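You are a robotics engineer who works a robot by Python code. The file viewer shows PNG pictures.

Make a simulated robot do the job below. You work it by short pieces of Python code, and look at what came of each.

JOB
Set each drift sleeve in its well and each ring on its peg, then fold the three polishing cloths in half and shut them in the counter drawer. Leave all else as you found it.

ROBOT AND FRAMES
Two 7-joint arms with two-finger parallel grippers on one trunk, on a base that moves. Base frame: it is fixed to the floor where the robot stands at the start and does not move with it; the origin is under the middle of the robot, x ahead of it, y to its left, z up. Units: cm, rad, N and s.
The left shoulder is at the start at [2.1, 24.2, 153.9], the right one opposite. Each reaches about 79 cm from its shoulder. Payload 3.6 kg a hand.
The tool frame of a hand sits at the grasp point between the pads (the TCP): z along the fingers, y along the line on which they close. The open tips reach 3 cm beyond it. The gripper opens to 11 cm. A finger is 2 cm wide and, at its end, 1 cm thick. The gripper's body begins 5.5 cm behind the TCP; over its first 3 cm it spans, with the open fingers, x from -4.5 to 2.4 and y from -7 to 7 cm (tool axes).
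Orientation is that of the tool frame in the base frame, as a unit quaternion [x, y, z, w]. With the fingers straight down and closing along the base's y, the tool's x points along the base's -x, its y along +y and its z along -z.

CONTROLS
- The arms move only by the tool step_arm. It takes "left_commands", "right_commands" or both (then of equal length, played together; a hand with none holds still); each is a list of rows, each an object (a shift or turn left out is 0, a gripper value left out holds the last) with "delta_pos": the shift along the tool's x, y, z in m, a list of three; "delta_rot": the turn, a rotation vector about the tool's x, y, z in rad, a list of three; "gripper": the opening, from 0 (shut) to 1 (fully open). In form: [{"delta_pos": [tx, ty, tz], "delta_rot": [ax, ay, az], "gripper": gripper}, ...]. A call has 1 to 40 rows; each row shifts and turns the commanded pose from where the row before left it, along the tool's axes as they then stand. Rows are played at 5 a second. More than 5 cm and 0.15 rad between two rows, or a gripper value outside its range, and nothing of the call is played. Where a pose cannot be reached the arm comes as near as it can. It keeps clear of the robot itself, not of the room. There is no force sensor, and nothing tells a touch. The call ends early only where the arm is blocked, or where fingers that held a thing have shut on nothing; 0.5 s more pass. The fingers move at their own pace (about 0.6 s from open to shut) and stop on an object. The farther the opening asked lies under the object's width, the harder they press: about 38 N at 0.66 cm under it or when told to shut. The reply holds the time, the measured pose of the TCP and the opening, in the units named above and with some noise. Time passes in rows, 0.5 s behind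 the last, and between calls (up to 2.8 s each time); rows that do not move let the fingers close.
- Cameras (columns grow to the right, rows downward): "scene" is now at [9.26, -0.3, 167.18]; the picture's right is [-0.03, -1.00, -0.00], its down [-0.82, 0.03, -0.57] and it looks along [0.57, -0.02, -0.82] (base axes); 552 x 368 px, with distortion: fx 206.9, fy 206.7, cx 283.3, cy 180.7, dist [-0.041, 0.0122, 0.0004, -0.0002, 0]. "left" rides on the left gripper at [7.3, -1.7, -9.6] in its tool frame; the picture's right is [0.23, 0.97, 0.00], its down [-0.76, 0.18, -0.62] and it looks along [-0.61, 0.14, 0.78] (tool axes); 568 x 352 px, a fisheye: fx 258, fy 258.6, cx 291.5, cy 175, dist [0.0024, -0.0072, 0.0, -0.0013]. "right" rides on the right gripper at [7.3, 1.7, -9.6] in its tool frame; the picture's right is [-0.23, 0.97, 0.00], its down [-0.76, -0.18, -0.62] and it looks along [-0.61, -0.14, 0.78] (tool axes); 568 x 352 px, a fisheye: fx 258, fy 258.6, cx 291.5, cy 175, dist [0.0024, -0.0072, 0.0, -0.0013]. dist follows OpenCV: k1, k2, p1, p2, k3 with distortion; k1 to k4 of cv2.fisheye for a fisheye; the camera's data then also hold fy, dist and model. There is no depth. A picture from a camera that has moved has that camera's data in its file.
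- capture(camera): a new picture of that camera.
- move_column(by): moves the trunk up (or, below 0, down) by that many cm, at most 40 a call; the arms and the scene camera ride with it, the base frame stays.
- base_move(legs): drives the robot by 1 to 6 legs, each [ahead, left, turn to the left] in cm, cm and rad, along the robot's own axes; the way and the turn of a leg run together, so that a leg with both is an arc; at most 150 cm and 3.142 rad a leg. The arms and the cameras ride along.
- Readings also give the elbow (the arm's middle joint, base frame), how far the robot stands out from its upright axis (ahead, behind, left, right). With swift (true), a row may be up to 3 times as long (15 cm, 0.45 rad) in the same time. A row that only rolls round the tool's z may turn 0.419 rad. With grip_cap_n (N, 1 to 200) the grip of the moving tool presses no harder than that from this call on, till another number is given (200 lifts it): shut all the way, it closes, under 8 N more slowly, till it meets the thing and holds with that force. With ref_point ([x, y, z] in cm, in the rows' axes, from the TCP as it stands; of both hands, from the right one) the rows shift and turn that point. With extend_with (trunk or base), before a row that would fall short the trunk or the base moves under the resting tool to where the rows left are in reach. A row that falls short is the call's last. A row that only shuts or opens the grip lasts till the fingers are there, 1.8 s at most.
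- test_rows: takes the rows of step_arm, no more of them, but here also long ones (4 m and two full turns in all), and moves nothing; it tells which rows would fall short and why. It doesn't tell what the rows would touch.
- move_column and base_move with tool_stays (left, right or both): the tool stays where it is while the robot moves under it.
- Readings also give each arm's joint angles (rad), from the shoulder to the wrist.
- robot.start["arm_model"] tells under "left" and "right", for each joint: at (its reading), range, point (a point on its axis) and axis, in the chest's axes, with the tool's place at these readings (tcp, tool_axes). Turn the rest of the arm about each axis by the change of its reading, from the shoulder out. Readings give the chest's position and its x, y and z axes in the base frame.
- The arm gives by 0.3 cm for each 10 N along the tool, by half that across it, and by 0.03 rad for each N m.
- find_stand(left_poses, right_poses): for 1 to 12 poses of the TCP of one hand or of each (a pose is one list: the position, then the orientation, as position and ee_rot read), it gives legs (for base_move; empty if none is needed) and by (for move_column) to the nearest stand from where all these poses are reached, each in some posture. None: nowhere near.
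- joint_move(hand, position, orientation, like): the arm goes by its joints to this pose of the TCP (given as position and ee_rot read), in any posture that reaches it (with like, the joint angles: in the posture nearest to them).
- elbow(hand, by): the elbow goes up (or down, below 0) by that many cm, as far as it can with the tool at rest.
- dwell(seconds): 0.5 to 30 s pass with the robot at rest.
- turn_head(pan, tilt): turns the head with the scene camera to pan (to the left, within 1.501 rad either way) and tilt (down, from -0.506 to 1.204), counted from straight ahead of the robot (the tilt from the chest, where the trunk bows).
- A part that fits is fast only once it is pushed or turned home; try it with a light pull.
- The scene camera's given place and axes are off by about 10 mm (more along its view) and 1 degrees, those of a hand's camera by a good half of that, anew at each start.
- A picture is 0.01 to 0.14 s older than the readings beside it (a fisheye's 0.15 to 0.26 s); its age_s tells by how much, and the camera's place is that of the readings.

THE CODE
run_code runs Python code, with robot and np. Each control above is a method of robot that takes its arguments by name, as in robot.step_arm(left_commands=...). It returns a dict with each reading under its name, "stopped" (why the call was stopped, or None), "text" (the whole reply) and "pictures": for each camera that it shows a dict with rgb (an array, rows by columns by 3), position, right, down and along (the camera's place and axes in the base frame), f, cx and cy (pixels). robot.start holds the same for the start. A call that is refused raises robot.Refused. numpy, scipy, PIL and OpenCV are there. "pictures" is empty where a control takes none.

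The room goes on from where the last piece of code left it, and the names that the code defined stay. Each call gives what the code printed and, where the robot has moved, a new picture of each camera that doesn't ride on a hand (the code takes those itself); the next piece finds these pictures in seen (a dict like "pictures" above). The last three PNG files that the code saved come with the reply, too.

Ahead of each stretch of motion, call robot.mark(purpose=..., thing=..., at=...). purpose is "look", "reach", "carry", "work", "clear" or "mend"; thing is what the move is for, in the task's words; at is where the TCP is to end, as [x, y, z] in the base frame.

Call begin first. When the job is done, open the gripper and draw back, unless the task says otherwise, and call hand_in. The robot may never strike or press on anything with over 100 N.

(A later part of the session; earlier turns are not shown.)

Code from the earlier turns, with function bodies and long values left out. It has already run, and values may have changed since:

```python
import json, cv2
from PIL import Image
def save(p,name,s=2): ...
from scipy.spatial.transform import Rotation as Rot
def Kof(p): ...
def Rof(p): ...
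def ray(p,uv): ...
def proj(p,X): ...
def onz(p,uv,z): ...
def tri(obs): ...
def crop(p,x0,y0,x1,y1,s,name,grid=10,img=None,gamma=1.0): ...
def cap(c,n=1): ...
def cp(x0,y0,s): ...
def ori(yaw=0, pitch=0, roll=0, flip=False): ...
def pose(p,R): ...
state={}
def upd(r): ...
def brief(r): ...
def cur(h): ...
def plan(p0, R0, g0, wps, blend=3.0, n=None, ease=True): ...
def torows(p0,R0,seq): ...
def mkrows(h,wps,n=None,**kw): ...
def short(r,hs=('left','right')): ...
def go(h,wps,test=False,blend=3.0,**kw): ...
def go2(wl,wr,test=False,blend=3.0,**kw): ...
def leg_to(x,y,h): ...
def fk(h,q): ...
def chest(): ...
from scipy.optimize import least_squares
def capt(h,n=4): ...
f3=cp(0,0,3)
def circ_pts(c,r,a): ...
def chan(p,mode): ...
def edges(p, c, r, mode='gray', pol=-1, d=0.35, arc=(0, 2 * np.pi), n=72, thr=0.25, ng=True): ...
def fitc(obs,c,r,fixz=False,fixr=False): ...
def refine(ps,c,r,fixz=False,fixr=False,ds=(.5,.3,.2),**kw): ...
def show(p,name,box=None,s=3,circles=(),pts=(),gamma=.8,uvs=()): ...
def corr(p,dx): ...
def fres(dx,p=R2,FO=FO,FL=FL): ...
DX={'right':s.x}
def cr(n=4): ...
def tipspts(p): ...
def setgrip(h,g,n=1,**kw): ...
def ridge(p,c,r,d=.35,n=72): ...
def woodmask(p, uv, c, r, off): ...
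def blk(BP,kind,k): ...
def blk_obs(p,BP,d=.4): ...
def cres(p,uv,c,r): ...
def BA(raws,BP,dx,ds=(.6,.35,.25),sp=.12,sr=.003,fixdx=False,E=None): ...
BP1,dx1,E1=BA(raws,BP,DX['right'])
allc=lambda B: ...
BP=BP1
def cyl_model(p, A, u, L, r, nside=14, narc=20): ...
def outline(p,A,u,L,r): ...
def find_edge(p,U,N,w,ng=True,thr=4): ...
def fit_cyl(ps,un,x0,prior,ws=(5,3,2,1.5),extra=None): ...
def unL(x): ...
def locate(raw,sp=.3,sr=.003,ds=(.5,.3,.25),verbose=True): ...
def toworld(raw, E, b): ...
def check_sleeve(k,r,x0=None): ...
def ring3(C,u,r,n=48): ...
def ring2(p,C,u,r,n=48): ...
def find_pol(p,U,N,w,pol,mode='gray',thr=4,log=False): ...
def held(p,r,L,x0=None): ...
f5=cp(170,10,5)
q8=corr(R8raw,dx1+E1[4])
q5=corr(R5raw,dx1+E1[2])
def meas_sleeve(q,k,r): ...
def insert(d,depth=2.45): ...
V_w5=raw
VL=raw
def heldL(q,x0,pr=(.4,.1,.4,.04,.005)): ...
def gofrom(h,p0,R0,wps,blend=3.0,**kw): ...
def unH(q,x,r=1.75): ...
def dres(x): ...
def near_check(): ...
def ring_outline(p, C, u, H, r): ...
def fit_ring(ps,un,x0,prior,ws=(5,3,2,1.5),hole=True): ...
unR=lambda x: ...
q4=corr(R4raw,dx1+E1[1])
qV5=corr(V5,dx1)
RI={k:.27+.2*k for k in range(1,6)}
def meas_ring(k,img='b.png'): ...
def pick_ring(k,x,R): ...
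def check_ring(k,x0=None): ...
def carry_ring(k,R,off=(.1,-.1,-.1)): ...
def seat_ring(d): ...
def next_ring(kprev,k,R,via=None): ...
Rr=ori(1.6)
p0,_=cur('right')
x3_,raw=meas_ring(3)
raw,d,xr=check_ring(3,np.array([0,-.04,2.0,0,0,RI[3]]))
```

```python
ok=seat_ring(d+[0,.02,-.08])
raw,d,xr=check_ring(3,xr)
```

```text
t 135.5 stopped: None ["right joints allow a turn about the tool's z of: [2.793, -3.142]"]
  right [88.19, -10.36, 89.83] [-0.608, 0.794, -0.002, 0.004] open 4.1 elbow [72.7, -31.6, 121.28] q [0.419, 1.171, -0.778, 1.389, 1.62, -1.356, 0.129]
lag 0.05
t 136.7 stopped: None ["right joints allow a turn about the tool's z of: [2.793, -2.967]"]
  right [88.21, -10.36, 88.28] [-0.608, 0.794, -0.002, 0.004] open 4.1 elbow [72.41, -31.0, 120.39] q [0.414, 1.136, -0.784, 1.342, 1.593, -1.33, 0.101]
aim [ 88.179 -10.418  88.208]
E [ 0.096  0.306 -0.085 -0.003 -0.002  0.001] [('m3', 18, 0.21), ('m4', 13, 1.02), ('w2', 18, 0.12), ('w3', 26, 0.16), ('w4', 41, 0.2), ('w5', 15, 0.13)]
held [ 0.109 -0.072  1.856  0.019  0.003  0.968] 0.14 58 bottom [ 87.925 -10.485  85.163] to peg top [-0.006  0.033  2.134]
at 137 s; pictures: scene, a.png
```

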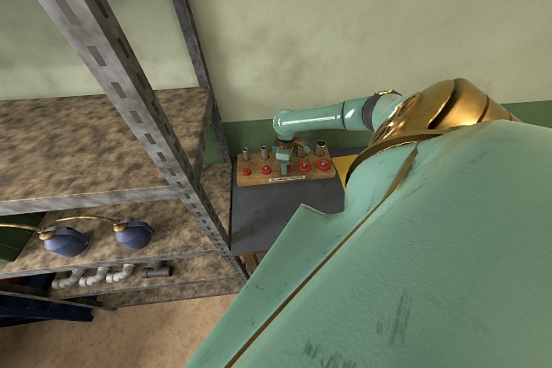

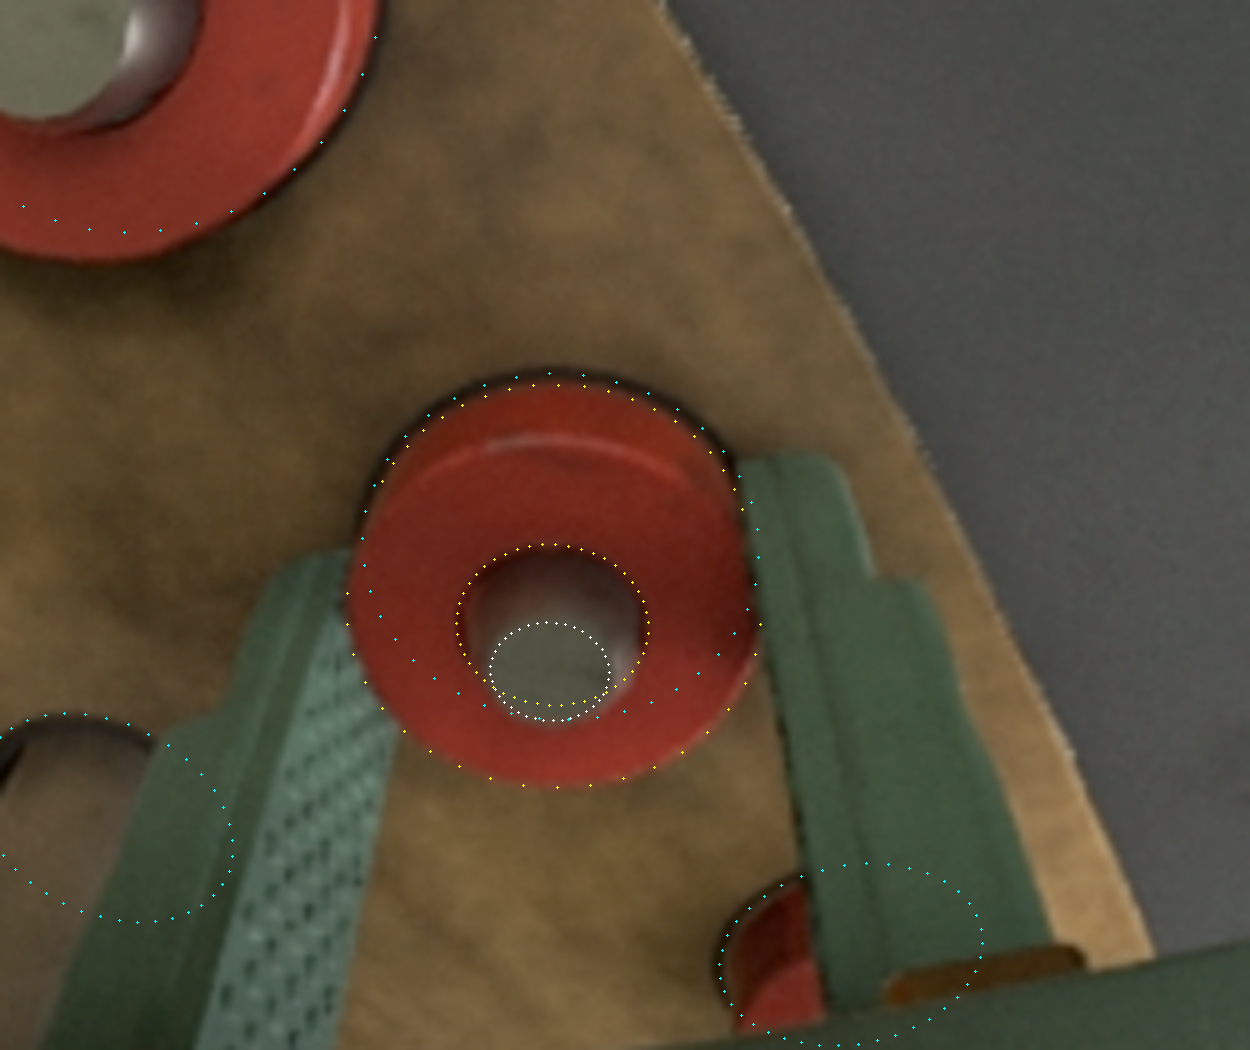

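```python
bx,by_,bh=state['robot x, y, heading'];Rb=Rot.from_euler('z',bh).as_matrix()
p0,Rc=cur('right')
for X in (58,62,66,70,74,78):
    tg=np.array([bx,by_,0])+Rb@np.array([X,-9.5,85])
    rows=torows(p0,Rc,[(tg,ori(bh+np.pi/2),.5)])
    print(X,robot.test_rows(right_commands=rows)['text'])
zc=81.95
print('yellow',onz(q4,[f3(412,80),f3(67,341)],zc),onz(q5,[f3(149,260)],zc),onz(q8,[f3(216,605)],zc),onz(corr(V_w5,dx1),[f5(230,443)],zc))
qL=corr(VL,dx1);print(onz(qL,[f3(1018,300),f3(180,329),f3(173,305),f3(187,67)],zc))
print('front edge',onz(qL,[f3(880,2),f3(1100,275),f3(1300,598)],81.8),onz(qV5,[f3(1514,42),f3(700,100),f3(90,405)],81.8))
print('back edge',onz(qL,[f3(160,70),f3(140,330),f3(235,820)],81.8))
```

```text
58 right hand would fall short: row 1 (row 1: the arm is stretched; short by 5.5 cm and 0.14 rad; the last pose is in reach with the trunk moved by -15.0 cm; with extend_with the robot looks for a place from which the rows are in reach)
62 right hand would fall short: row 1 (row 1: the arm is stretched; short by 11.0 cm and 0.262 rad; the last pose is in reach with the trunk moved by -20.0 cm; with extend_with the robot looks for a place from which the rows are in reach)
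66 right hand would fall short: row 1 (row 1: the arm is stretched; short by 16.4 cm and 0.384 rad; the last pose is in reach with the trunk moved by -30.0 cm; with extend_with the robot looks for a place from which the rows are in reach)
70 right hand would fall short: row 1 (row 1: the arm is stretched; short by 21.4 cm and 0.471 rad; the last pose is in reach with the trunk moved by -40.0 cm; with extend_with the robot looks for a place from which the rows are in reach)
74 right hand would fall short: row 1 (row 1: the arm is stretched; short by 26.2 cm and 0.559 rad; the last pose is in reach with the trunk moved by -40.0 cm; with extend_with the robot looks for a place from which the rows are in reach)
78 right hand would fall short: row 1 (row 1: the arm is stretched; short by 30.8 cm and 0.611 rad; no clear posture reaches the last pose from here; it does with the base 20.0 cm ahead and 0.0 to the left and the trunk moved by -15.0; with extend_with the robot looks for a place from which the rows are in reach)
yellow [[ 61.982 -32.853  81.95 ]
 [ 63.847 -58.086  81.95 ]] [[ 63.858 -58.151  81.95 ]] [[ 97.759 -55.701  81.95 ]] [[ 96.22  -31.078  81.95 ]]
[[ 61.991 -33.287  81.95 ]
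 [ 98.211 -56.206  81.95 ]
 [ 99.075 -58.605  81.95 ]
 [101.055 -85.02   81.95 ]]
front edge [[ 60.205 -46.294  81.8  ]
 [ 59.404 -32.953  81.8  ]
 [ 58.675 -22.098  81.8  ]] [[ 56.431   8.901  81.8  ]
 [ 57.901 -17.551  81.8  ]
 [ 60.118 -52.468  81.8  ]]
back edge [[106.596 -91.592  81.8  ]
 [103.711 -60.24   81.8  ]
 [101.21  -30.469  81.8  ]]
at 137 s; pictures: scene
```

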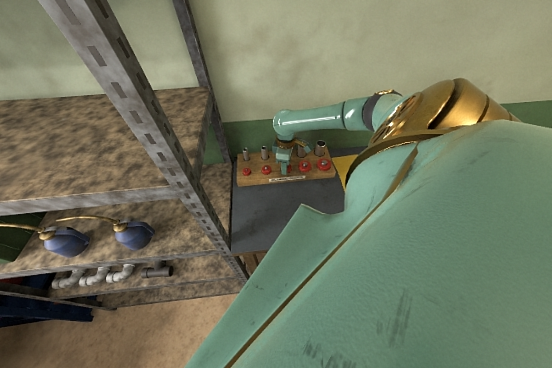

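```python
TC=0.065
def simlegs(legs,pts):
    x,y,h=state['robot x, y, heading'];out=[]
    for a,l,t in legs:
        for i in range(40):
            h+=t/80;x+=(a*np.cos(h)-l*np.sin(h))/40;y+=(a*np.sin(h)+l*np.cos(h))/40;h+=t/80
            out.append([[x+p[0]*np.cos(h)-p[1]*np.sin(h),y+p[0]*np.sin(h)+p[1]*np.cos(h)] for p in pts])
    return np.array(out)
leg=leg_to(36,-47.3,TC);print(leg)
O=simlegs([leg],[(0,0),(30,30),(11,51.4),(33,-34)])
for i,nm in enumerate(['base','left hand','left elbow','right hand']):
    P=O[:,i];dx=np.maximum(np.maximum(55.5-P[:,0],P[:,0]-100),0);dy=np.maximum(9.5-P[:,1],0);print(nm,'to shelf',np.hypot(dx,dy).min().round(1),'max x',P[:,0].max().round(1),'end',P[-1])
```

```text
[-8.497969688269096, -39.79031534090921, -0.873]
base to shelf 35.9 max x 36.5 end [ 36.    -47.301]
left hand to shelf 4.3 max x 64.0 end [ 63.988 -15.415]
left elbow to shelf 12.8 max x 43.6 end [43.638  4.705]
right hand to shelf 14.3 max x 79.8 end [ 71.139 -79.085]
at 137 s; pictures: none, as the robot has not moved
```

```python
def legs_via(ws):
    sv=state['robot x, y, heading'];L=[]
    for w in ws:
        L.append(leg_to(*w));state['robot x, y, heading']=list(w)
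    state['robot x, y, heading']=sv;return L
legs=legs_via([(26,-37,.55),(36,-47.3,TC)]);O=simlegs(legs,[(0,0),(30,30),(11,51.4),(33,-34)])
for i,nm in enumerate(['base','left hand','left elbow','right hand']):
    P=O[:,i];dx=np.maximum(np.maximum(55.5-P[:,0],P[:,0]-100),0);dy=np.maximum(9.5-P[:,1],0);print(nm,'to shelf',np.hypot(dx,dy).min().round(1),'max x',P[:,0].max().round(1))
robot.mark(purpose='clear',thing='ring (4.2 cm)',at=[73,-8,98])
setgrip('right',5.2/11)
p0,_=cur('right')
go('right',[dict(p=[p0[0]-.3,p0[1],94],v=2.5,b=2.5),dict(p=[73,-8,98],R=ori(1.6))])
S6=cap('scene',6);crop(S6,225,130,345,200,12,'a.png')
raw=capt('right');show(corr(raw,DX['right']),'b.png',s=2)
```

```text
base to shelf 36.4 max x 36.0
left hand to shelf 13.5 max x 64.0
left elbow to shelf 12.8 max x 43.6
right hand to shelf 13.7 max x 74.0
t 137.2 stopped: None ["right joints allow a turn about the tool's z of: [2.793, -2.967]"]
  right [88.26, -10.38, 88.21] [-0.608, 0.794, 0.0, 0.001] open 5.18 elbow [72.4, -30.91, 120.29] q [0.419, 1.131, -0.782, 1.328, 1.606, -1.339, 0.089]
t 139.3 stopped: None ["right joints allow a turn about the tool's z of: [2.443, -3.491]"]
  right [72.91, -8.01, 98.02] [0.717, -0.697, 0.001, -0.002] open 5.18 elbow [72.99, -35.21, 127.1] q [0.361, 1.395, -0.819, 2.14, 1.573, -1.492, 0.51]
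at 139 s; pictures: scene, a.png, b.png
```

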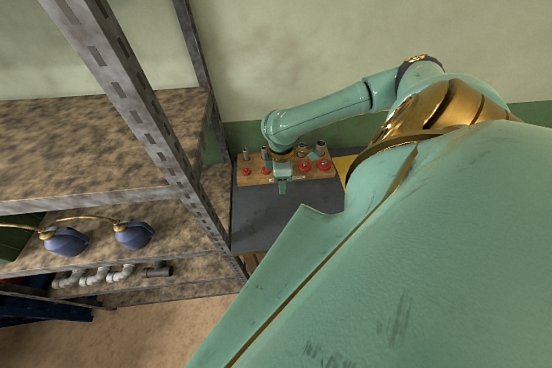

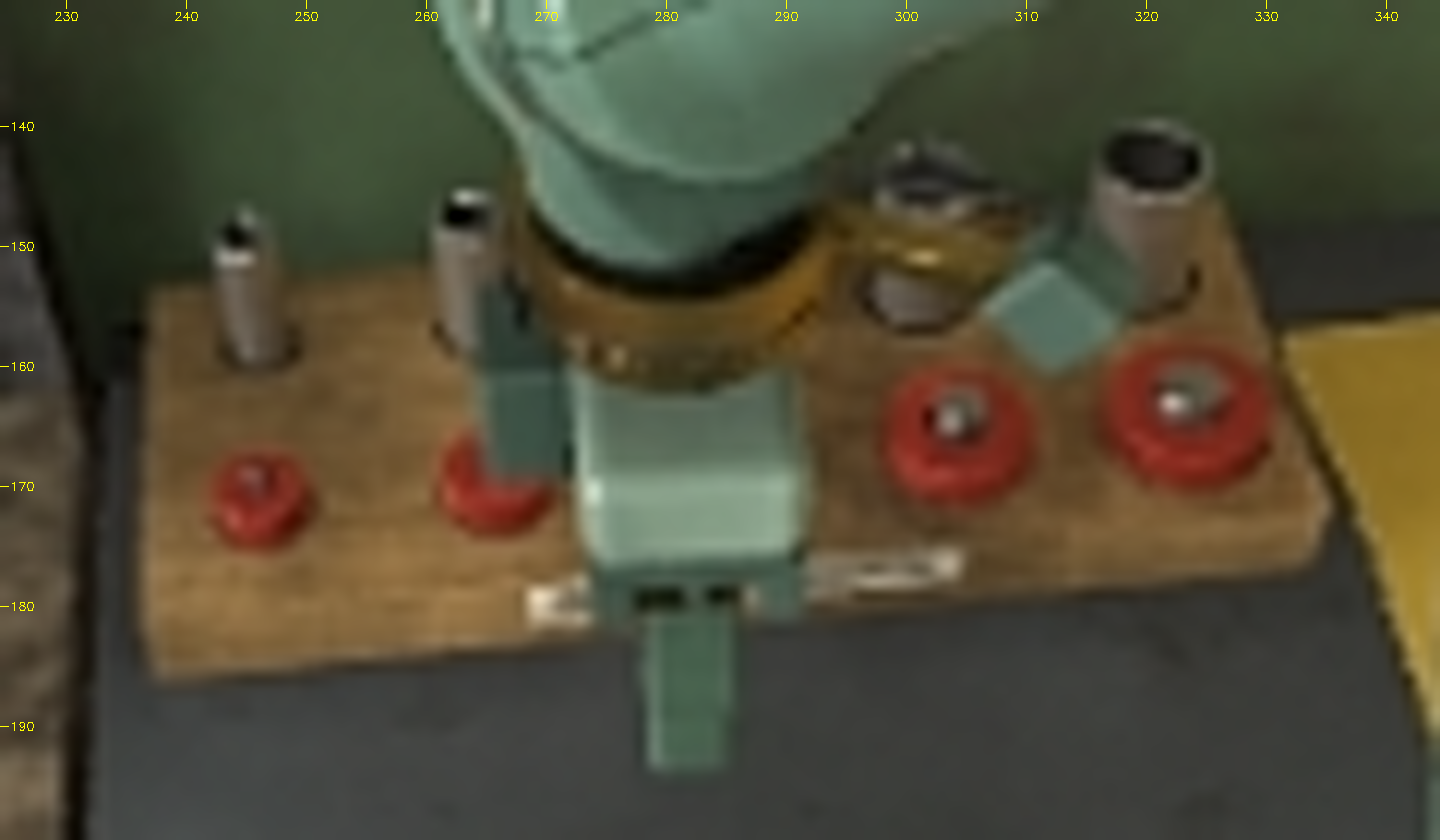

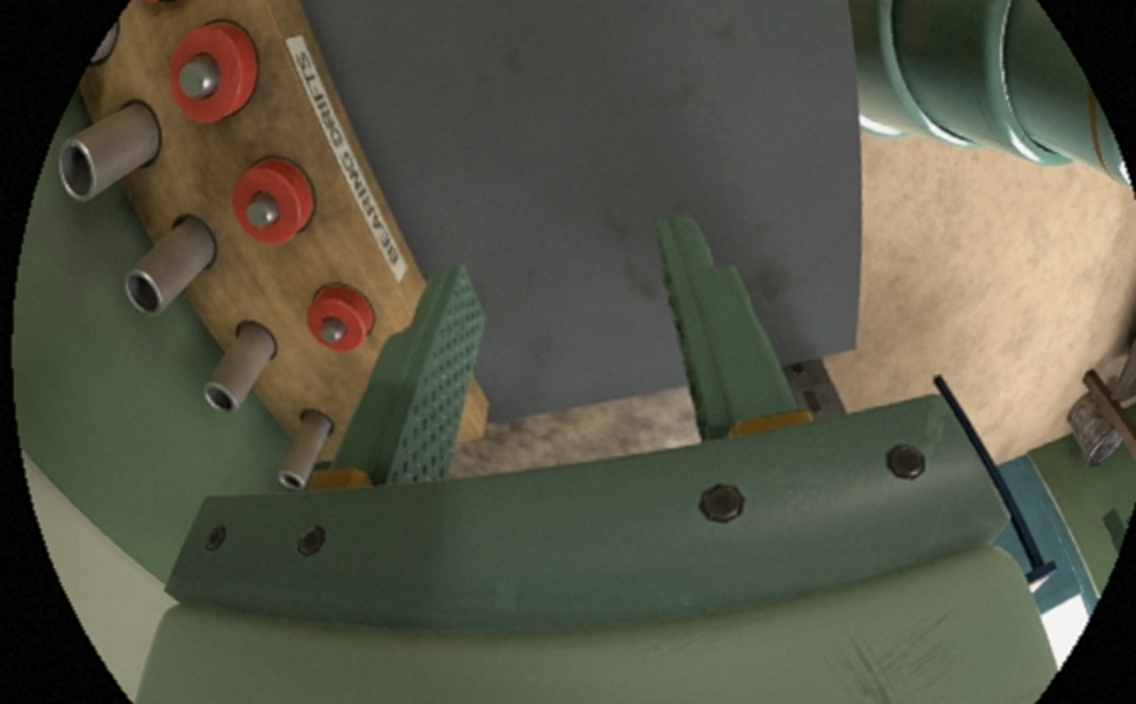

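```python
robot.mark(purpose='reach',thing='yellow polishing cloth',at=[68,-83,98])
r=upd(robot.base_move(legs=legs));short(r);print(state['robot x, y, heading'])
r=upd(robot.turn_head(pan=-0.1,tilt=1.0))
S7=cap('scene',6);save(S7,'a.png',3)
Lraw=capt('left');Rraw=capt('right');show(Lraw,'b.png',s=2);show(Rraw,'c.png',s=2)
```

```text
t 143.3 stopped: None []
  left [63.14, -15.37, 95.96] [-0.088, 0.996, 0.002, 0.0] open 11.01 elbow [42.92, 4.48, 119.99] q [0.435, 1.127, -0.909, 2.192, 1.497, -1.756, 1.581]
  right [68.22, -83.53, 98.05] [-0.359, 0.933, 0.0, 0.001] open 5.18 elbow [47.6, -101.3, 127.1] q [0.361, 1.395, -0.819, 2.136, 1.576, -1.492, 0.506]
[35.69, -47.56, 0.079]
at 145 s; pictures: scene, a.png, b.png, c.png
```

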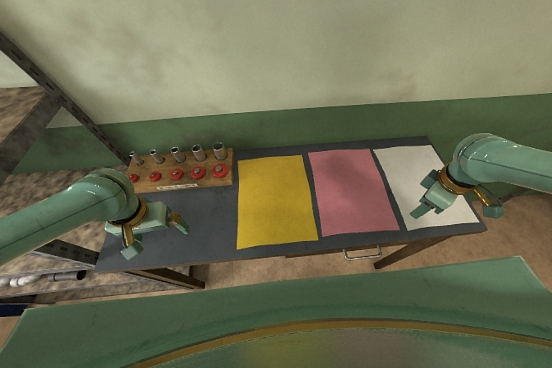

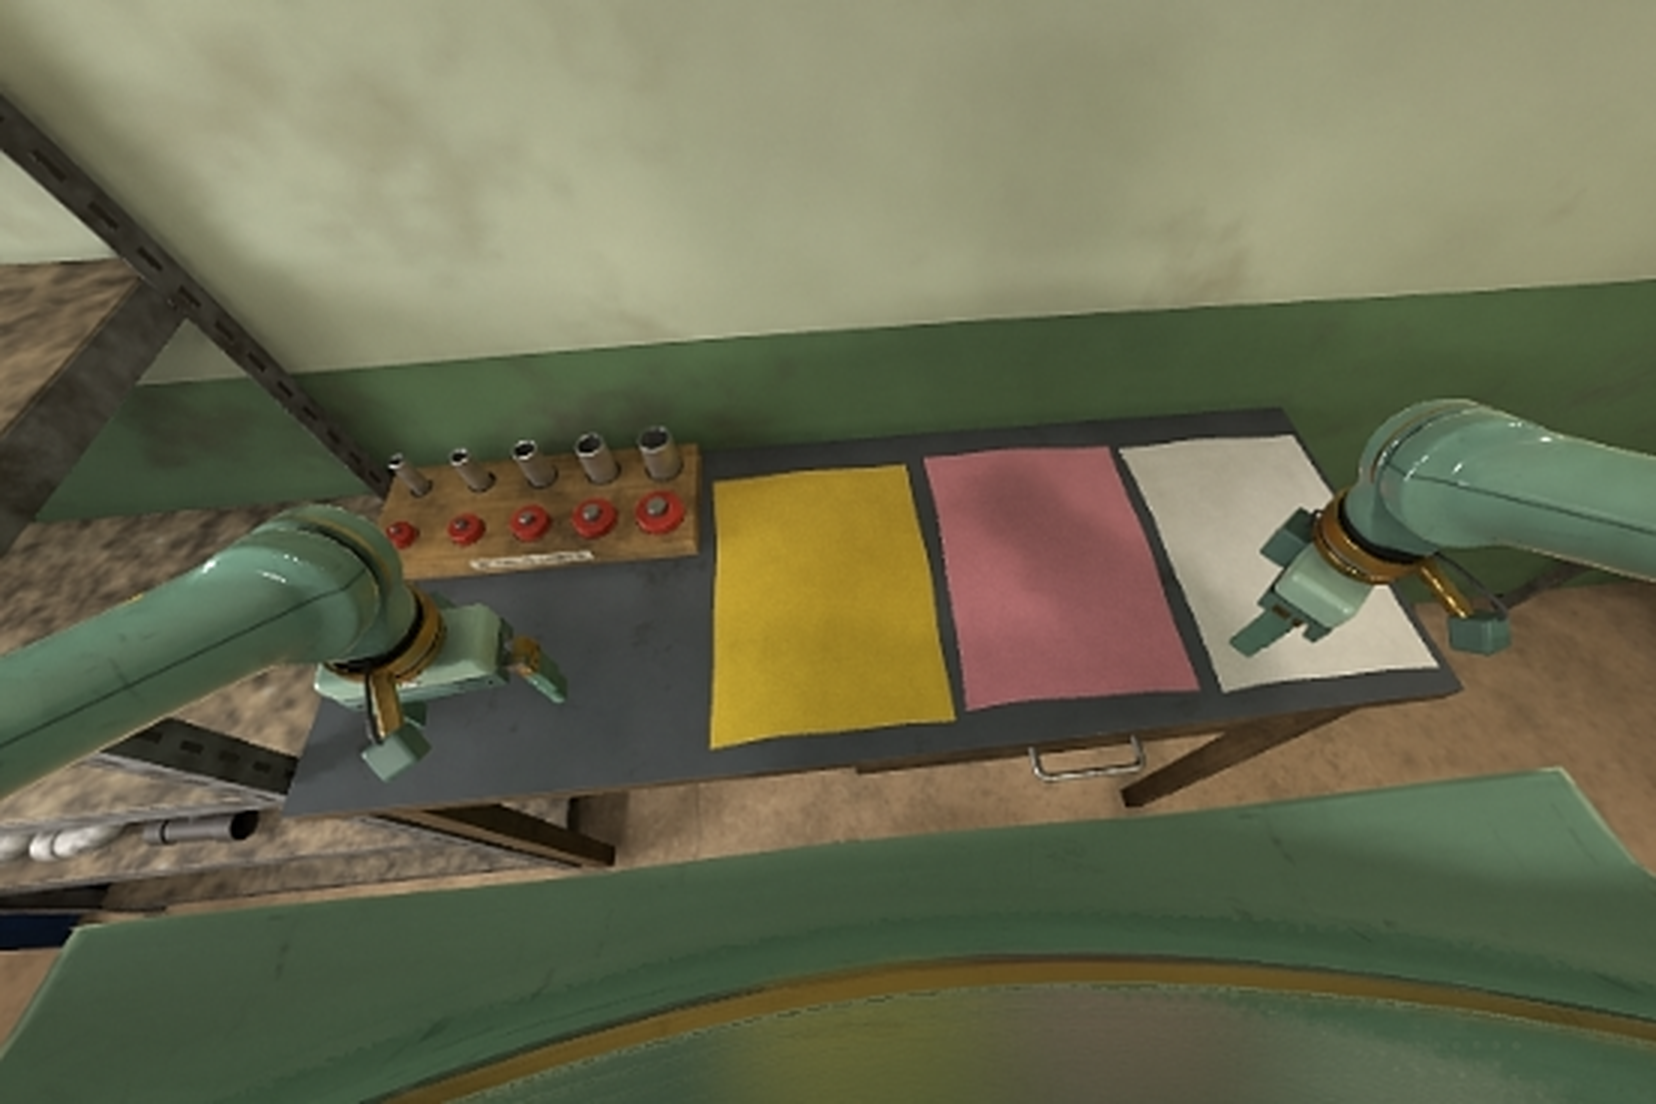

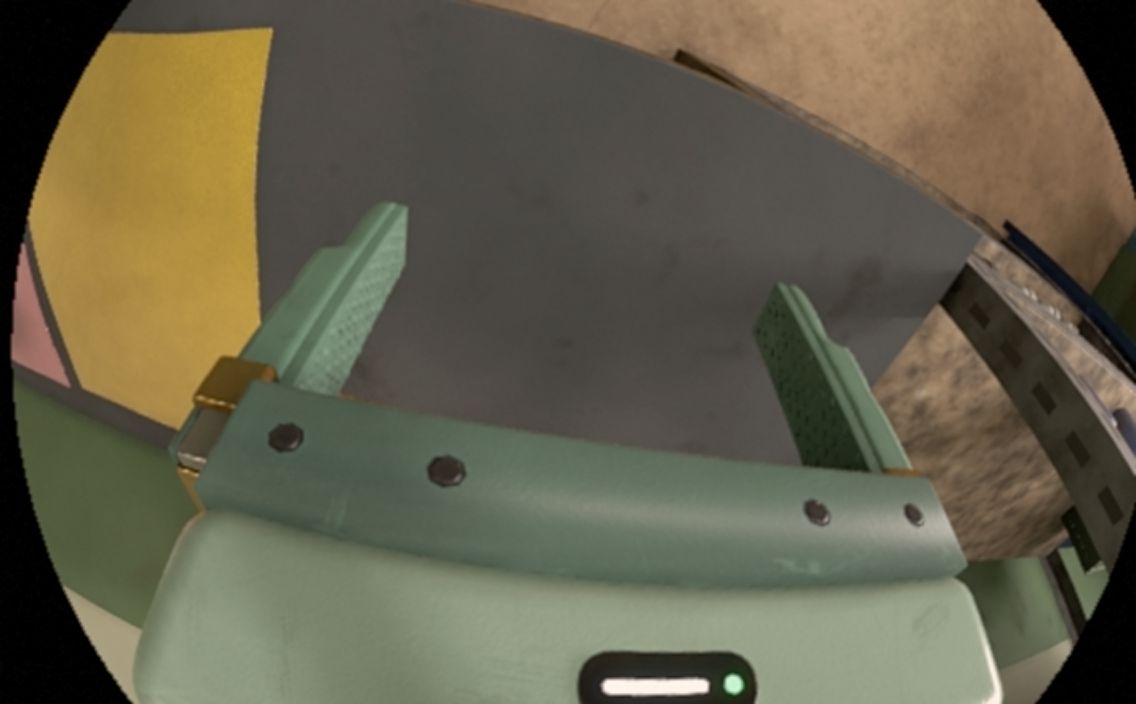

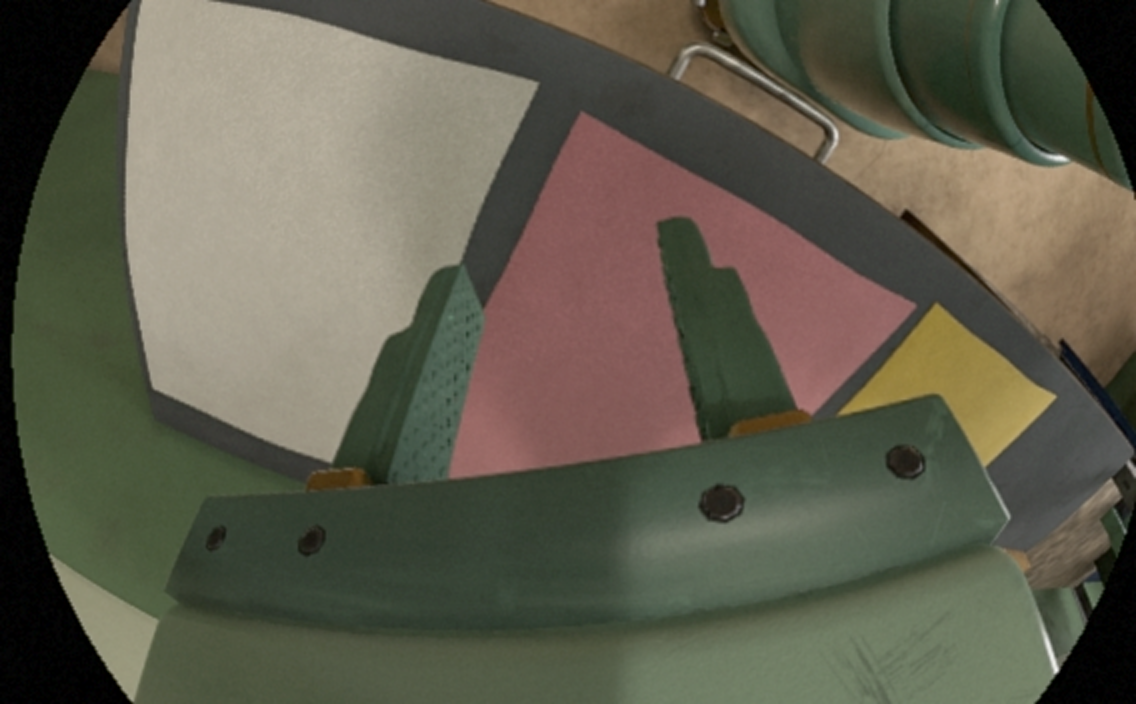

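```python
a=Image.fromarray(cv2.resize((255*(Lraw['rgb'][90:210,150:220]/255.)**.7).astype(np.uint8),None,fx=9,fy=9,interpolation=cv2.INTER_CUBIC))
b=Image.fromarray(cv2.resize((255*(Lraw['rgb'][125:245,365:435]/255.)**.7).astype(np.uint8),None,fx=9,fy=9,interpolation=cv2.INTER_CUBIC))
im=Image.new('RGB',(1260,1080));im.paste(a,(0,0));im.paste(b,(630,0));im.save('a.png')
crop(S7,225,130,495,270,6,'b.png',grid=20)
```

```text
at 145 s; pictures: a.png, b.png
```

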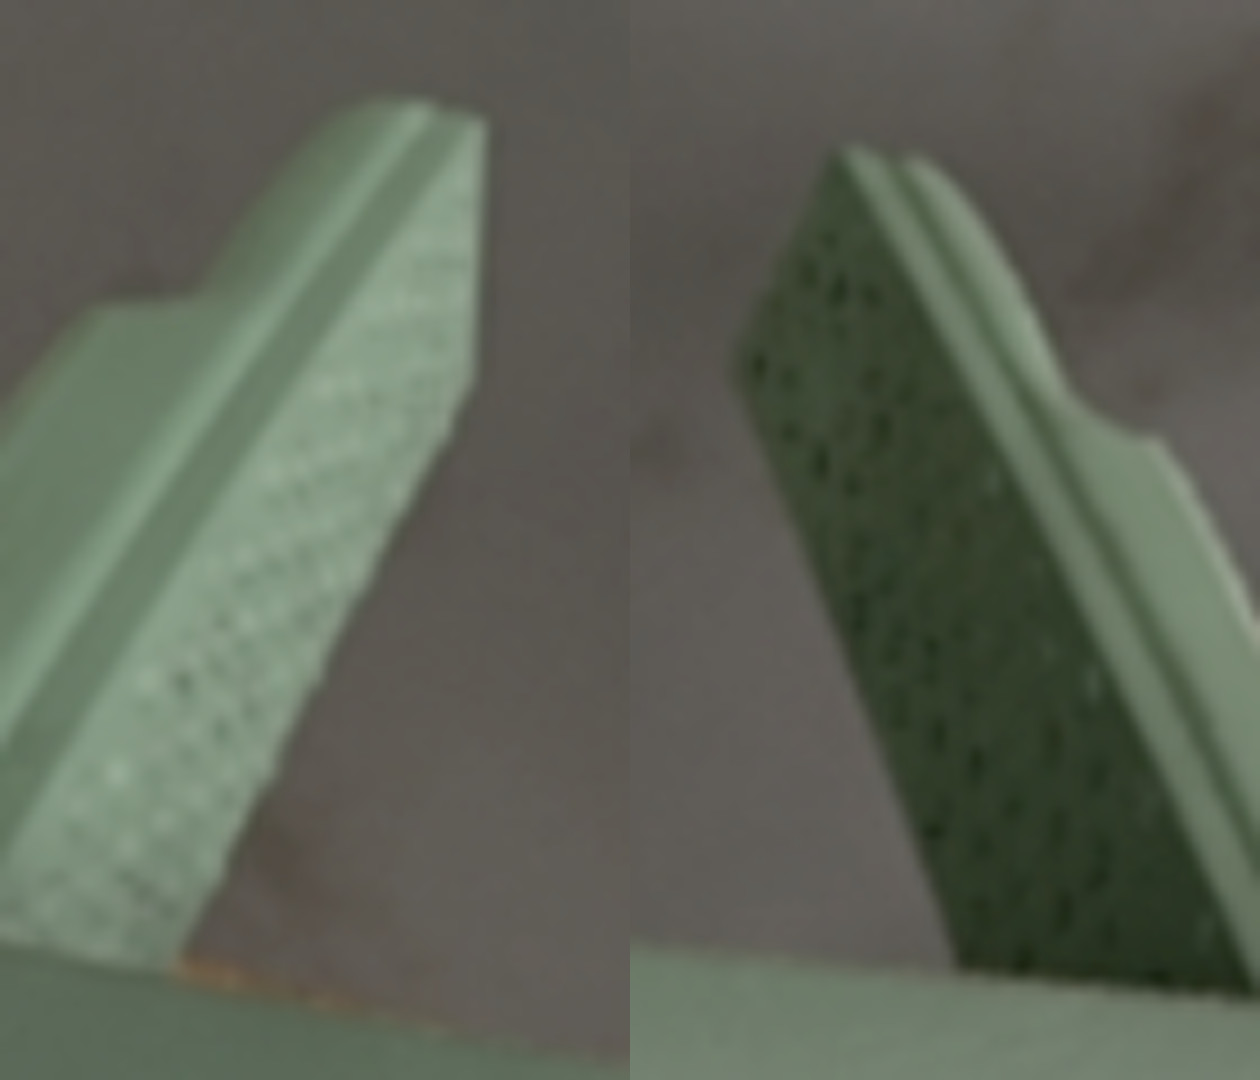

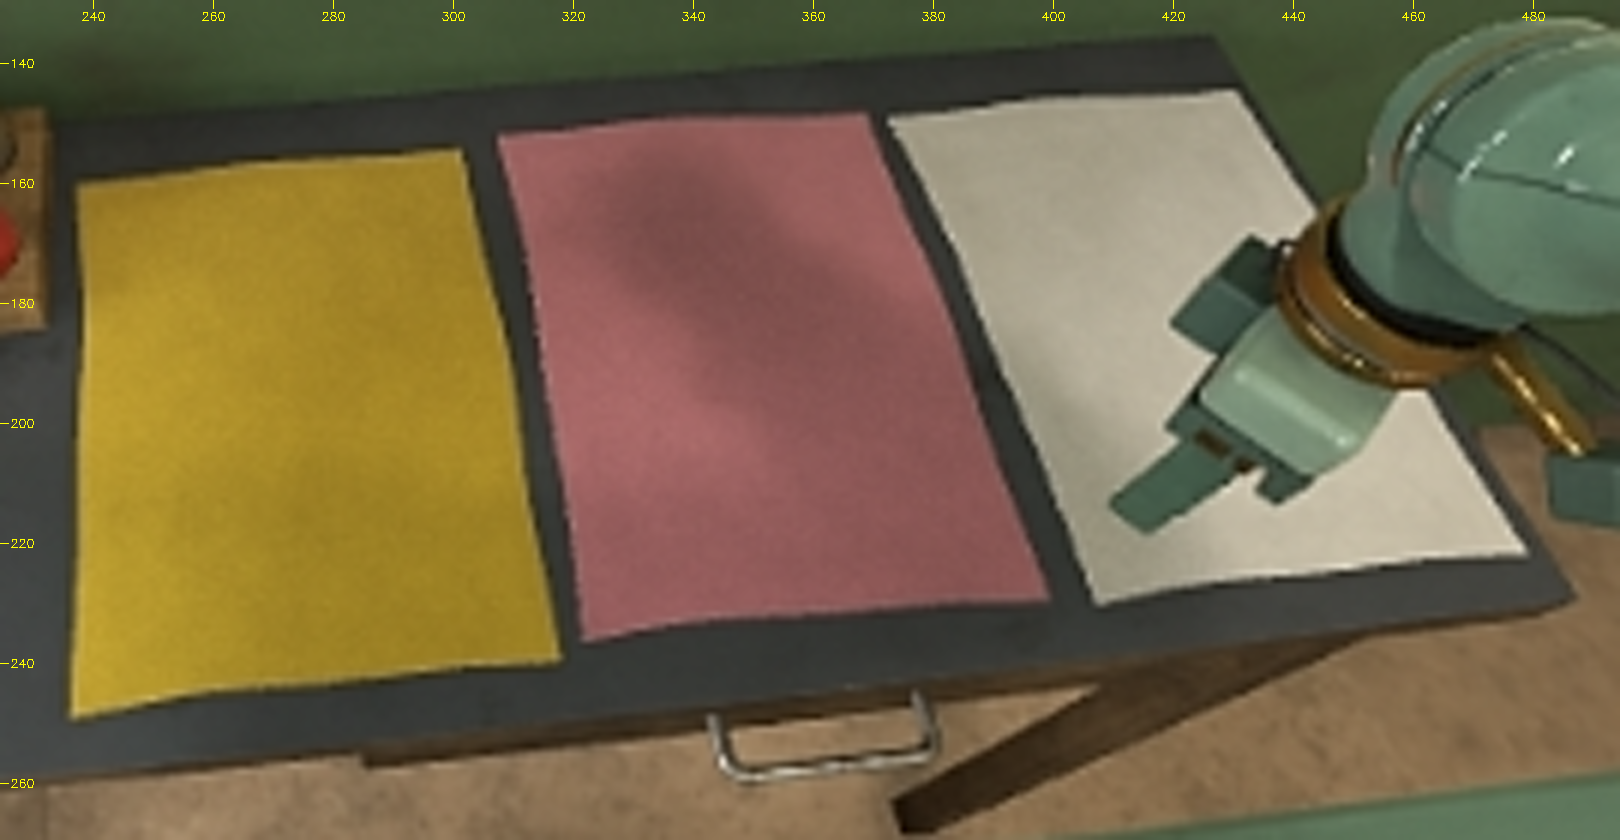

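```python
la=cp(150,90,9);lb=lambda X,Y:cp(365,125,9)(X-630,Y)
FOL=[((1,-5.5,3),la(489,117)),((-1,-5.5,3),la(477,385)),((1,5.5,3),lb(840,138)),((-1,5.5,3),lb(728,365))]
FLL=[((-1,-5.5),la(178,955)),((-1,5.5),lb(958,965))]
s=least_squares(lambda x:np.r_[fres(x,Lraw,FOL,FLL)/.7,x[:3]/.4,x[3:]/.007],np.zeros(6));DX['left']=s.x;print(s.x,fres(s.x,Lraw,FOL,FLL))
f2=cp(0,0,2);s6=cp(225,130,6);qR=corr(Rraw,DX['right']);qLf=corr(Lraw,DX['left'])
pairs=[(qR,f2(540,83),s6(1096,607),zc),(qR,f2(581,111),s6(1050,601),zc),(qR,f2(917,306),s6(582,642),zc),(qR,f2(936,303),s6(563,660),zc),(qR,f2(1058,397),s6(70,719),zc),(qR,f2(153,390),s6(1237,91),zc),(qLf,f2(274,28),s6(70,719),zc),(qLf,f2(80,389),s6(462,149),zc),(qLf,f2(980,236),f3(284,815),81.8)]
Xs=np.array([onz(q,a,z)[0] for q,a,b,z in pairs]);Us=np.array([b for q,a,b,z in pairs]);print(Xs);print(onz(S7,Us,zc)-Xs)
def scorr(p,d):
    q=dict(p);R=Rof(p);R2_=R@Rot.from_rotvec(d[3:]).as_matrix();q['position']=p['position']+R@d[:3];q['right'],q['down'],q['along']=R2_.T;return q
# block rings, known shape, free 2D shift (odometry)
RX=np.array([blk(BP,'mark',k)[0]+[0,0,2.2] for k in(2,3,4,5)]);RU=np.array([f3(*u) for u in[(463,523),(528,517),(592,512),(657,507)]])
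wt=np.array([1,1,1,1,.6,.4,.8,.3,.5])[:,None]
def res(x):
    q=scorr(S7,x[:6]);return np.r_[((proj(q,Xs)-Us)*wt).ravel()/.7,(proj(q,RX+[x[6],x[7],0])-RU).ravel()/.7,x[:3]/1.0,x[3:6]/.015,x[6:]/1.5]
s=least_squares(res,np.zeros(8));DS=s.x[:6];print(s.x);print(onz(scorr(S7,DS),Us,zc)-Xs)
def top(p,name,x0=50,x1=110,y0=-120,y1=-20,z=82.0,s=14,pts=(),gamma=.8):
    xs=np.arange(x1,x0,-1/s);ys=np.arange(y1,y0,-1/s);Y,X=np.meshgrid(ys,xs);P=np.stack([X,Y,np.full_like(X,z)],-1).reshape(-1,3)
    c=(P-p['position'])@Rof(p)
    if p['model']=='fisheye': U=proj(p,P)
    else:
        x=c[:,0]/c[:,2];y=c[:,1]/c[:,2];r2=x*x+y*y;k=p['dist'];f=1+k[0]*r2+k[1]*r2*r2
        U=np.c_[p['cx']+p['f']*(x*f+2*k[2]*x*y+k[3]*(r2+2*x*x)),p['cy']+p['fy']*(y*f+k[2]*(r2+2*y*y)+2*k[3]*x*y)]
    U=U.reshape(*X.shape,2).astype(np.float32);a=cv2.remap(p['rgb'],U[...,0],U[...,1],cv2.INTER_CUBIC);a=(255*(a/255.)**gamma).astype(np.uint8).copy()
    for x in range(int(x0)//5*5+5,int(x1),5):
        cv2.putText(a,str(x),(2,int((x1-x)*s)+4),0,.45,(0,255,255),1)
        for y in range(int(y0)//5*5+5,int(y1),5): cv2.circle(a,(int((y1-y)*s),int((x1-x)*s)),1,(0,255,255),-1)
    for y in range(int(y0)//5*5+5,int(y1),5): cv2.putText(a,str(y),(int((y1-y)*s)-16,12),0,.45,(0,255,255),1)
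    for q in pts: cv2.drawMarker(a,(int((y1-q[1])*s),int((x1-q[0])*s)),(255,0,0),0,12,2)
    Image.fromarray(a).save(name)
def sc(n=5): return scorr(cap('scene',n),DS)
S7c=scorr(S7,DS);top(S7c,'a.png')
CL={'yellow':[(70,719),(563,660),(462,149),(77,185)],'pink':[(582,642),(1050,601),(868,113),(497,135)],'white':[(1096,607),(1530,556),(1237,91),(887,118)]}
CL={k:onz(S7c,[s6(*u) for u in v],zc) for k,v in CL.items()}
for k,v in CL.items(): print(k,v[:,:2].tolist(),np.linalg.norm(v-np.roll(v,-1,0),axis=1))
print('handle',tri([(S7c,s6(738,777)),(qR,f2(832,128))]),tri([(S7c,s6(932,750)),(qR,f2(692,49))]))
print('front',onz(S7c,[f3(284,815),s6(200,765),s6(1000,672),s6(1578,597)],81.8))
```

```text
[-0.11  -0.234 -0.39  -0.    -0.001  0.005] [ 0.056 -0.561 -0.176  0.264 -0.01  -0.067 -0.071  0.355 -0.133  0.039]
[[  66.479  -86.5     81.95 ]
 [  66.805  -84.102   81.95 ]
 [  65.351  -59.055   81.95 ]
 [  64.282  -57.793   81.95 ]
 [  61.815  -32.66    81.95 ]
 [ 102.985 -109.128   81.95 ]
 [  61.609  -32.535   81.95 ]
 [  98.103  -55.485   81.95 ]
 [  56.001    8.475   81.8  ]]
[[ 1.168 -1.922  0.   ]
 [ 1.26  -1.882  0.   ]
 [ 1.254 -1.091  0.   ]
 [ 1.39  -1.237  0.   ]
 [ 1.404 -0.752  0.   ]
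 [ 1.772 -2.815  0.   ]
 [ 1.61  -0.877  0.   ]
 [ 2.361 -0.708  0.   ]
 [ 1.431 -0.085  0.15 ]]
[-0.454  1.144  0.531 -0.006 -0.008 -0.002 -0.695  0.567]
[[-0.064 -0.04   0.   ]
 [ 0.009 -0.059  0.   ]
 [-0.074  0.13   0.   ]
 [ 0.076 -0.045  0.   ]
 [ 0.022 -0.027  0.   ]
 [-0.435  0.143  0.   ]
 [ 0.228 -0.152  0.   ]
 [ 0.224  0.665  0.   ]
 [-0.068  0.16   0.15 ]]
yellow [[61.836888780363324, -32.686822807354226], [64.3587505755171, -57.83823698231928], [98.3268917466774, -54.820094148806795], [95.90871898825665, -29.650310372404874]] [25.278 34.102 25.286 34.207]
pink [[65.27675247377499, -58.92503847343805], [66.81374323797446, -84.1604593673407], [100.93479929048283, -82.5451476119384], [99.47738232813484, -57.22790858378051]] [25.282 34.159 25.359 34.243]
white [[66.41522216266453, -86.53980903537789], [68.5677827517907, -111.75866185172353], [102.54989466319705, -108.98501828937304], [100.47107505306482, -83.73427232701312]] [25.311 34.095 25.336 34.171]
handle (array([ 59.96 , -68.269,  73.767]), [0.02, 0.02]) (array([ 61.154, -79.455,  73.826]), [0.09, 0.09])
front [[  55.958    8.767   81.8  ]
 [  59.523  -39.341   81.8  ]
 [  63.173  -80.445   81.8  ]
 [  66.25  -113.334   81.8  ]]
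at 145 s; pictures: a.png
```

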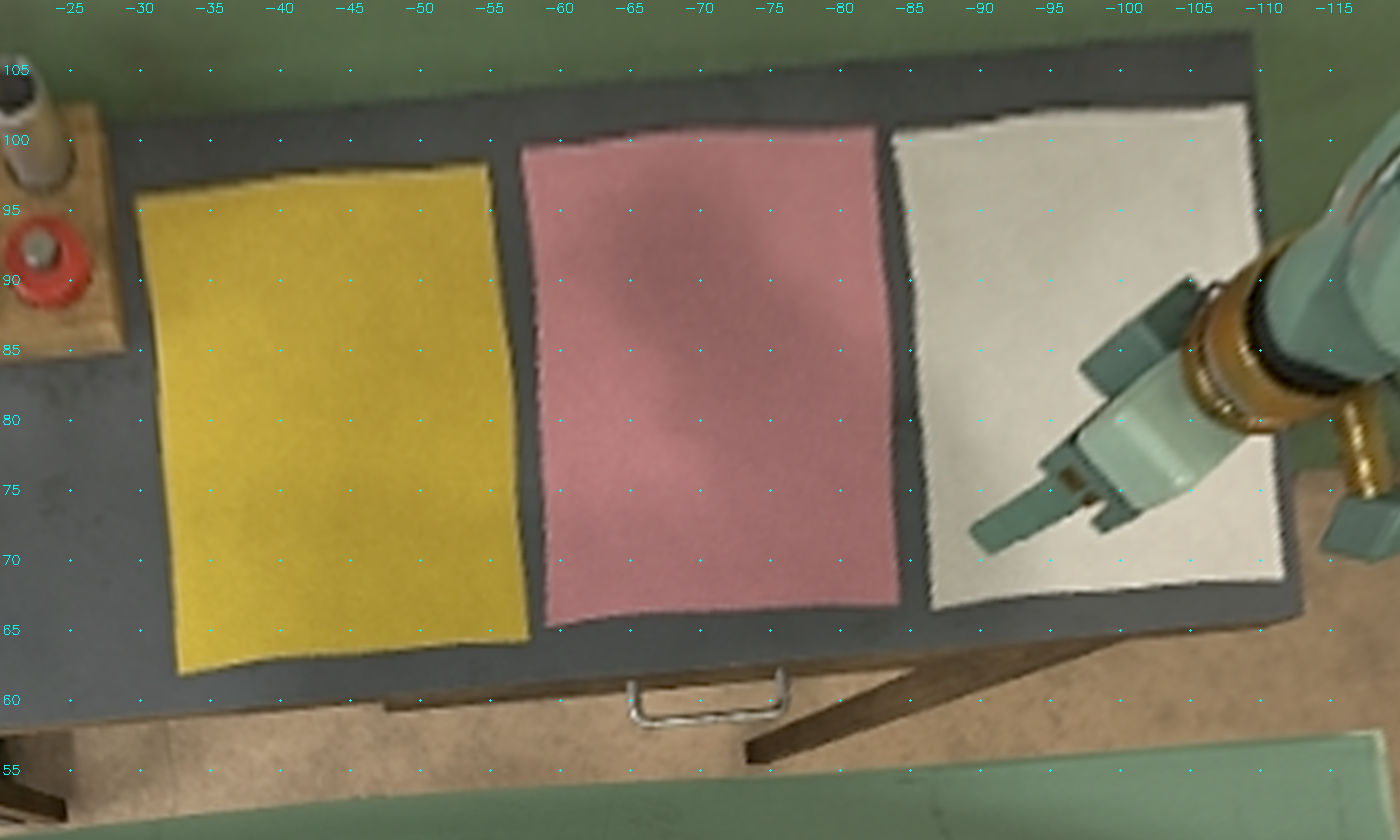

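```python
def midpts(C,inset=2.8,du=.15):
    Lm=(C[0]+C[3])/2;Rm=(C[1]+C[2])/2;v=(Lm-Rm)/np.linalg.norm(Lm-Rm);u=np.array([v[1],-v[0],0])
    return Lm-v*inset+u*du,Rm+v*inset+u*du,np.arctan2(u[1],u[0])
PL,PR,ya=midpts(CL['yellow']);print(PL,PR,ya)
def RLh(ya,tilt=0): return Rot.from_rotvec(-tilt*np.array([-np.sin(ya),np.cos(ya),0])).as_matrix()@ori(ya-np.pi/2)
def RRh(ya,tilt=0): return Rot.from_rotvec(-tilt*np.array([-np.sin(ya),np.cos(ya),0])).as_matrix()@ori(ya+np.pi/2)
def at(P,z,du=0,dv=0): return np.array([P[0]+du*np.cos(ya)-dv*np.sin(ya),P[1]+du*np.sin(ya)+dv*np.cos(ya),z])
G0=4.6/11
wl=[dict(p=at(PL,93,-3,2),R=RLh(ya+.25),g=G0,w=.14,b=4),dict(p=at(PL,86.5),R=RLh(ya),v=2.5)]
wr=[dict(p=at(PR,93,-3,-4),R=RRh(ya-.12),g=G0,w=.14,b=4),dict(p=at(PR,86.5),R=RRh(ya),v=2.5)]
go2(wl,wr,test=True)
go2(wl+[dict(p=at(PL,84.7)),dict(p=at(PL,101,1)),dict(p=at(PL,85.5,-16),R=RLh(ya,.6))],wr+[dict(p=at(PR,84.7)),dict(p=at(PR,101,1)),dict(p=at(PR,85.5,-16),R=RRh(ya,.6))],test=True)
print(RLh(ya,.6)[:,2],RRh(ya,.6)[:,2])
```

```text
[ 79.296 -33.941  81.95 ] [ 81.219 -53.528  81.95 ] 0.09785649514035093
14 every row is in reach
25 every row is in reach
[ 0.562  0.055 -0.825] [ 0.562  0.055 -0.825]
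at 145 s; pictures: scene
```

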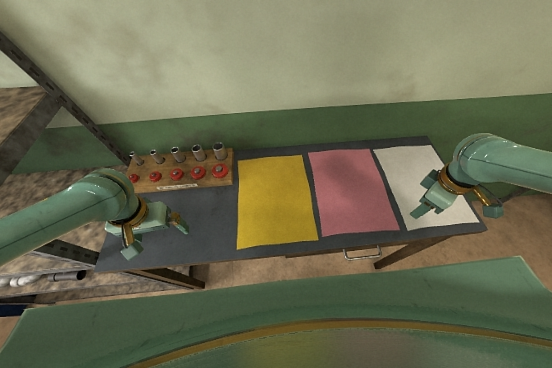

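```python
robot.mark(purpose='reach',thing='yellow polishing cloth',at=[float(v) for v in at(PR,84.8)])
go2(wl,wr)
def hands(nameL='b.png',nameR='c.png',pts=()):
    global qLf,qR
    qLf=corr(capt('left',3),DX['left']);qR=corr(capt('right',3),DX['right'])
    show(qLf,nameL,s=2,pts=list(pts)+tipspts(qR));show(qR,nameR,s=2,pts=list(pts)+tipspts(qLf))
hands(pts=[PL,PR]+list(CL['yellow']))
```

```text
t 148.8 stopped: None ["left joints allow a turn about the tool's z of: [2.793, -3.491]", "right joints allow a turn about the tool's z of: [3.491, -2.793]"]
  left [79.32, -34.01, 86.55] [0.672, 0.74, 0.001, -0.001] open 4.61 elbow [57.79, -15.39, 111.11] q [0.756, 0.284, -1.126, 1.288, 1.292, -1.749, -0.148]
  right [81.19, -53.6, 86.51] [0.741, -0.671, 0.001, 0.001] open 4.61 elbow [62.68, -75.2, 111.1] q [0.763, 0.258, -1.122, 1.257, 1.283, -1.747, -0.199]
at 149 s; pictures: scene, b.png, c.png
```

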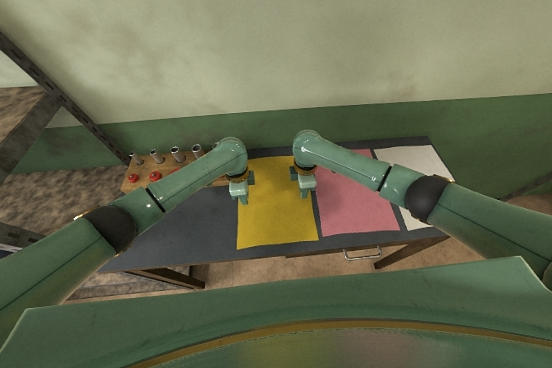

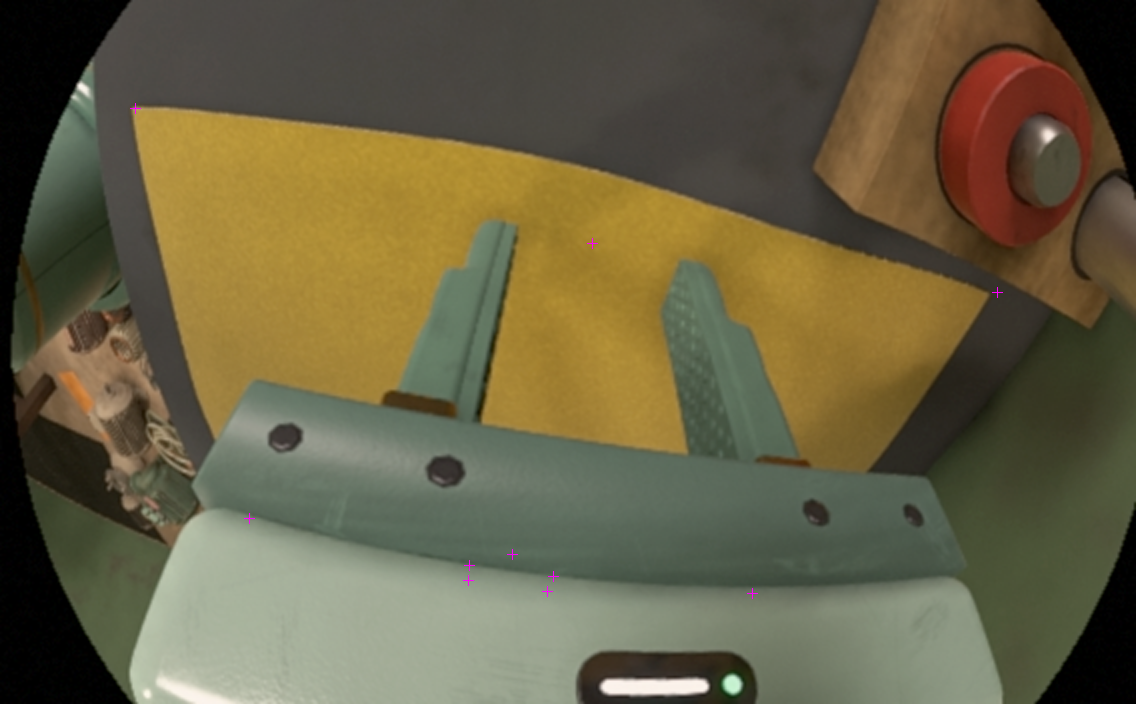

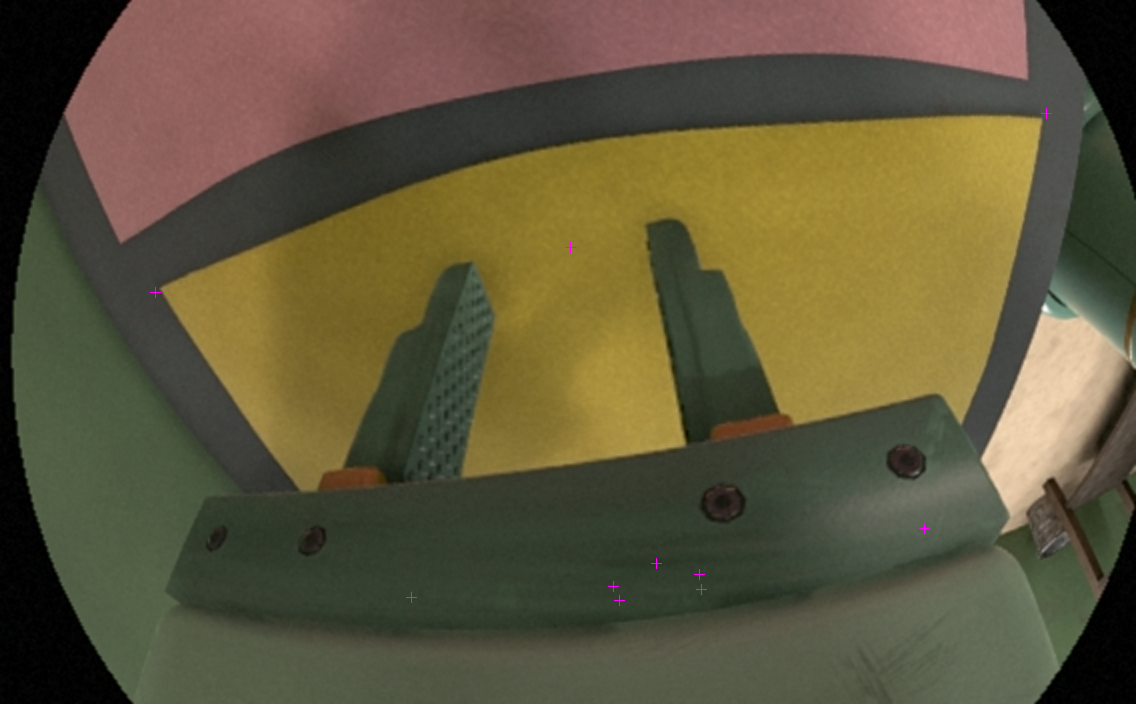

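```python
def zfrom(q,a,b,L):
    zs=np.linspace(80.5,83.5,301);d=[np.linalg.norm(np.subtract(*onz(q,[a,b],z))) for z in zs];z=zs[np.argmin(np.abs(np.array(d)-L))];return z,onz(q,[a,b],z).mean(0)
print(zfrom(qLf,f2(132,107),f2(991,293),34.2),zfrom(qR,f2(1044,117),f2(160,288),34.1))
zl,zr=84.65,84.55
go2([dict(p=at(PL,zl),R=RLh(ya),v=.7)],[dict(p=at(PR,zr),R=RRh(ya),v=.7)])
print('lag',state['left_position'][2]-zl,state['right_position'][2]-zr)
```

```text
(np.float64(81.86), array([ 78.597, -31.272,  81.86 ])) (np.float64(81.73), array([ 81.199, -56.252,  81.73 ]))
t 150.0 stopped: None ["left joints allow a turn about the tool's z of: [2.793, -3.491]", "right joints allow a turn about the tool's z of: [3.665, -2.793]"]
  left [79.28, -33.99, 85.04] [0.672, 0.74, 0.0, -0.002] open 4.61 elbow [57.68, -16.1, 110.8] q [0.747, 0.262, -1.131, 1.223, 1.257, -1.693, -0.199]
  right [81.23, -53.54, 84.81] [0.742, -0.67, 0.002, 0.0] open 4.61 elbow [62.5, -74.28, 110.9] q [0.754, 0.229, -1.131, 1.178, 1.241, -1.679, -0.255]
lag 0.39000000000000057 0.2600000000000051
at 150 s; pictures: scene
```

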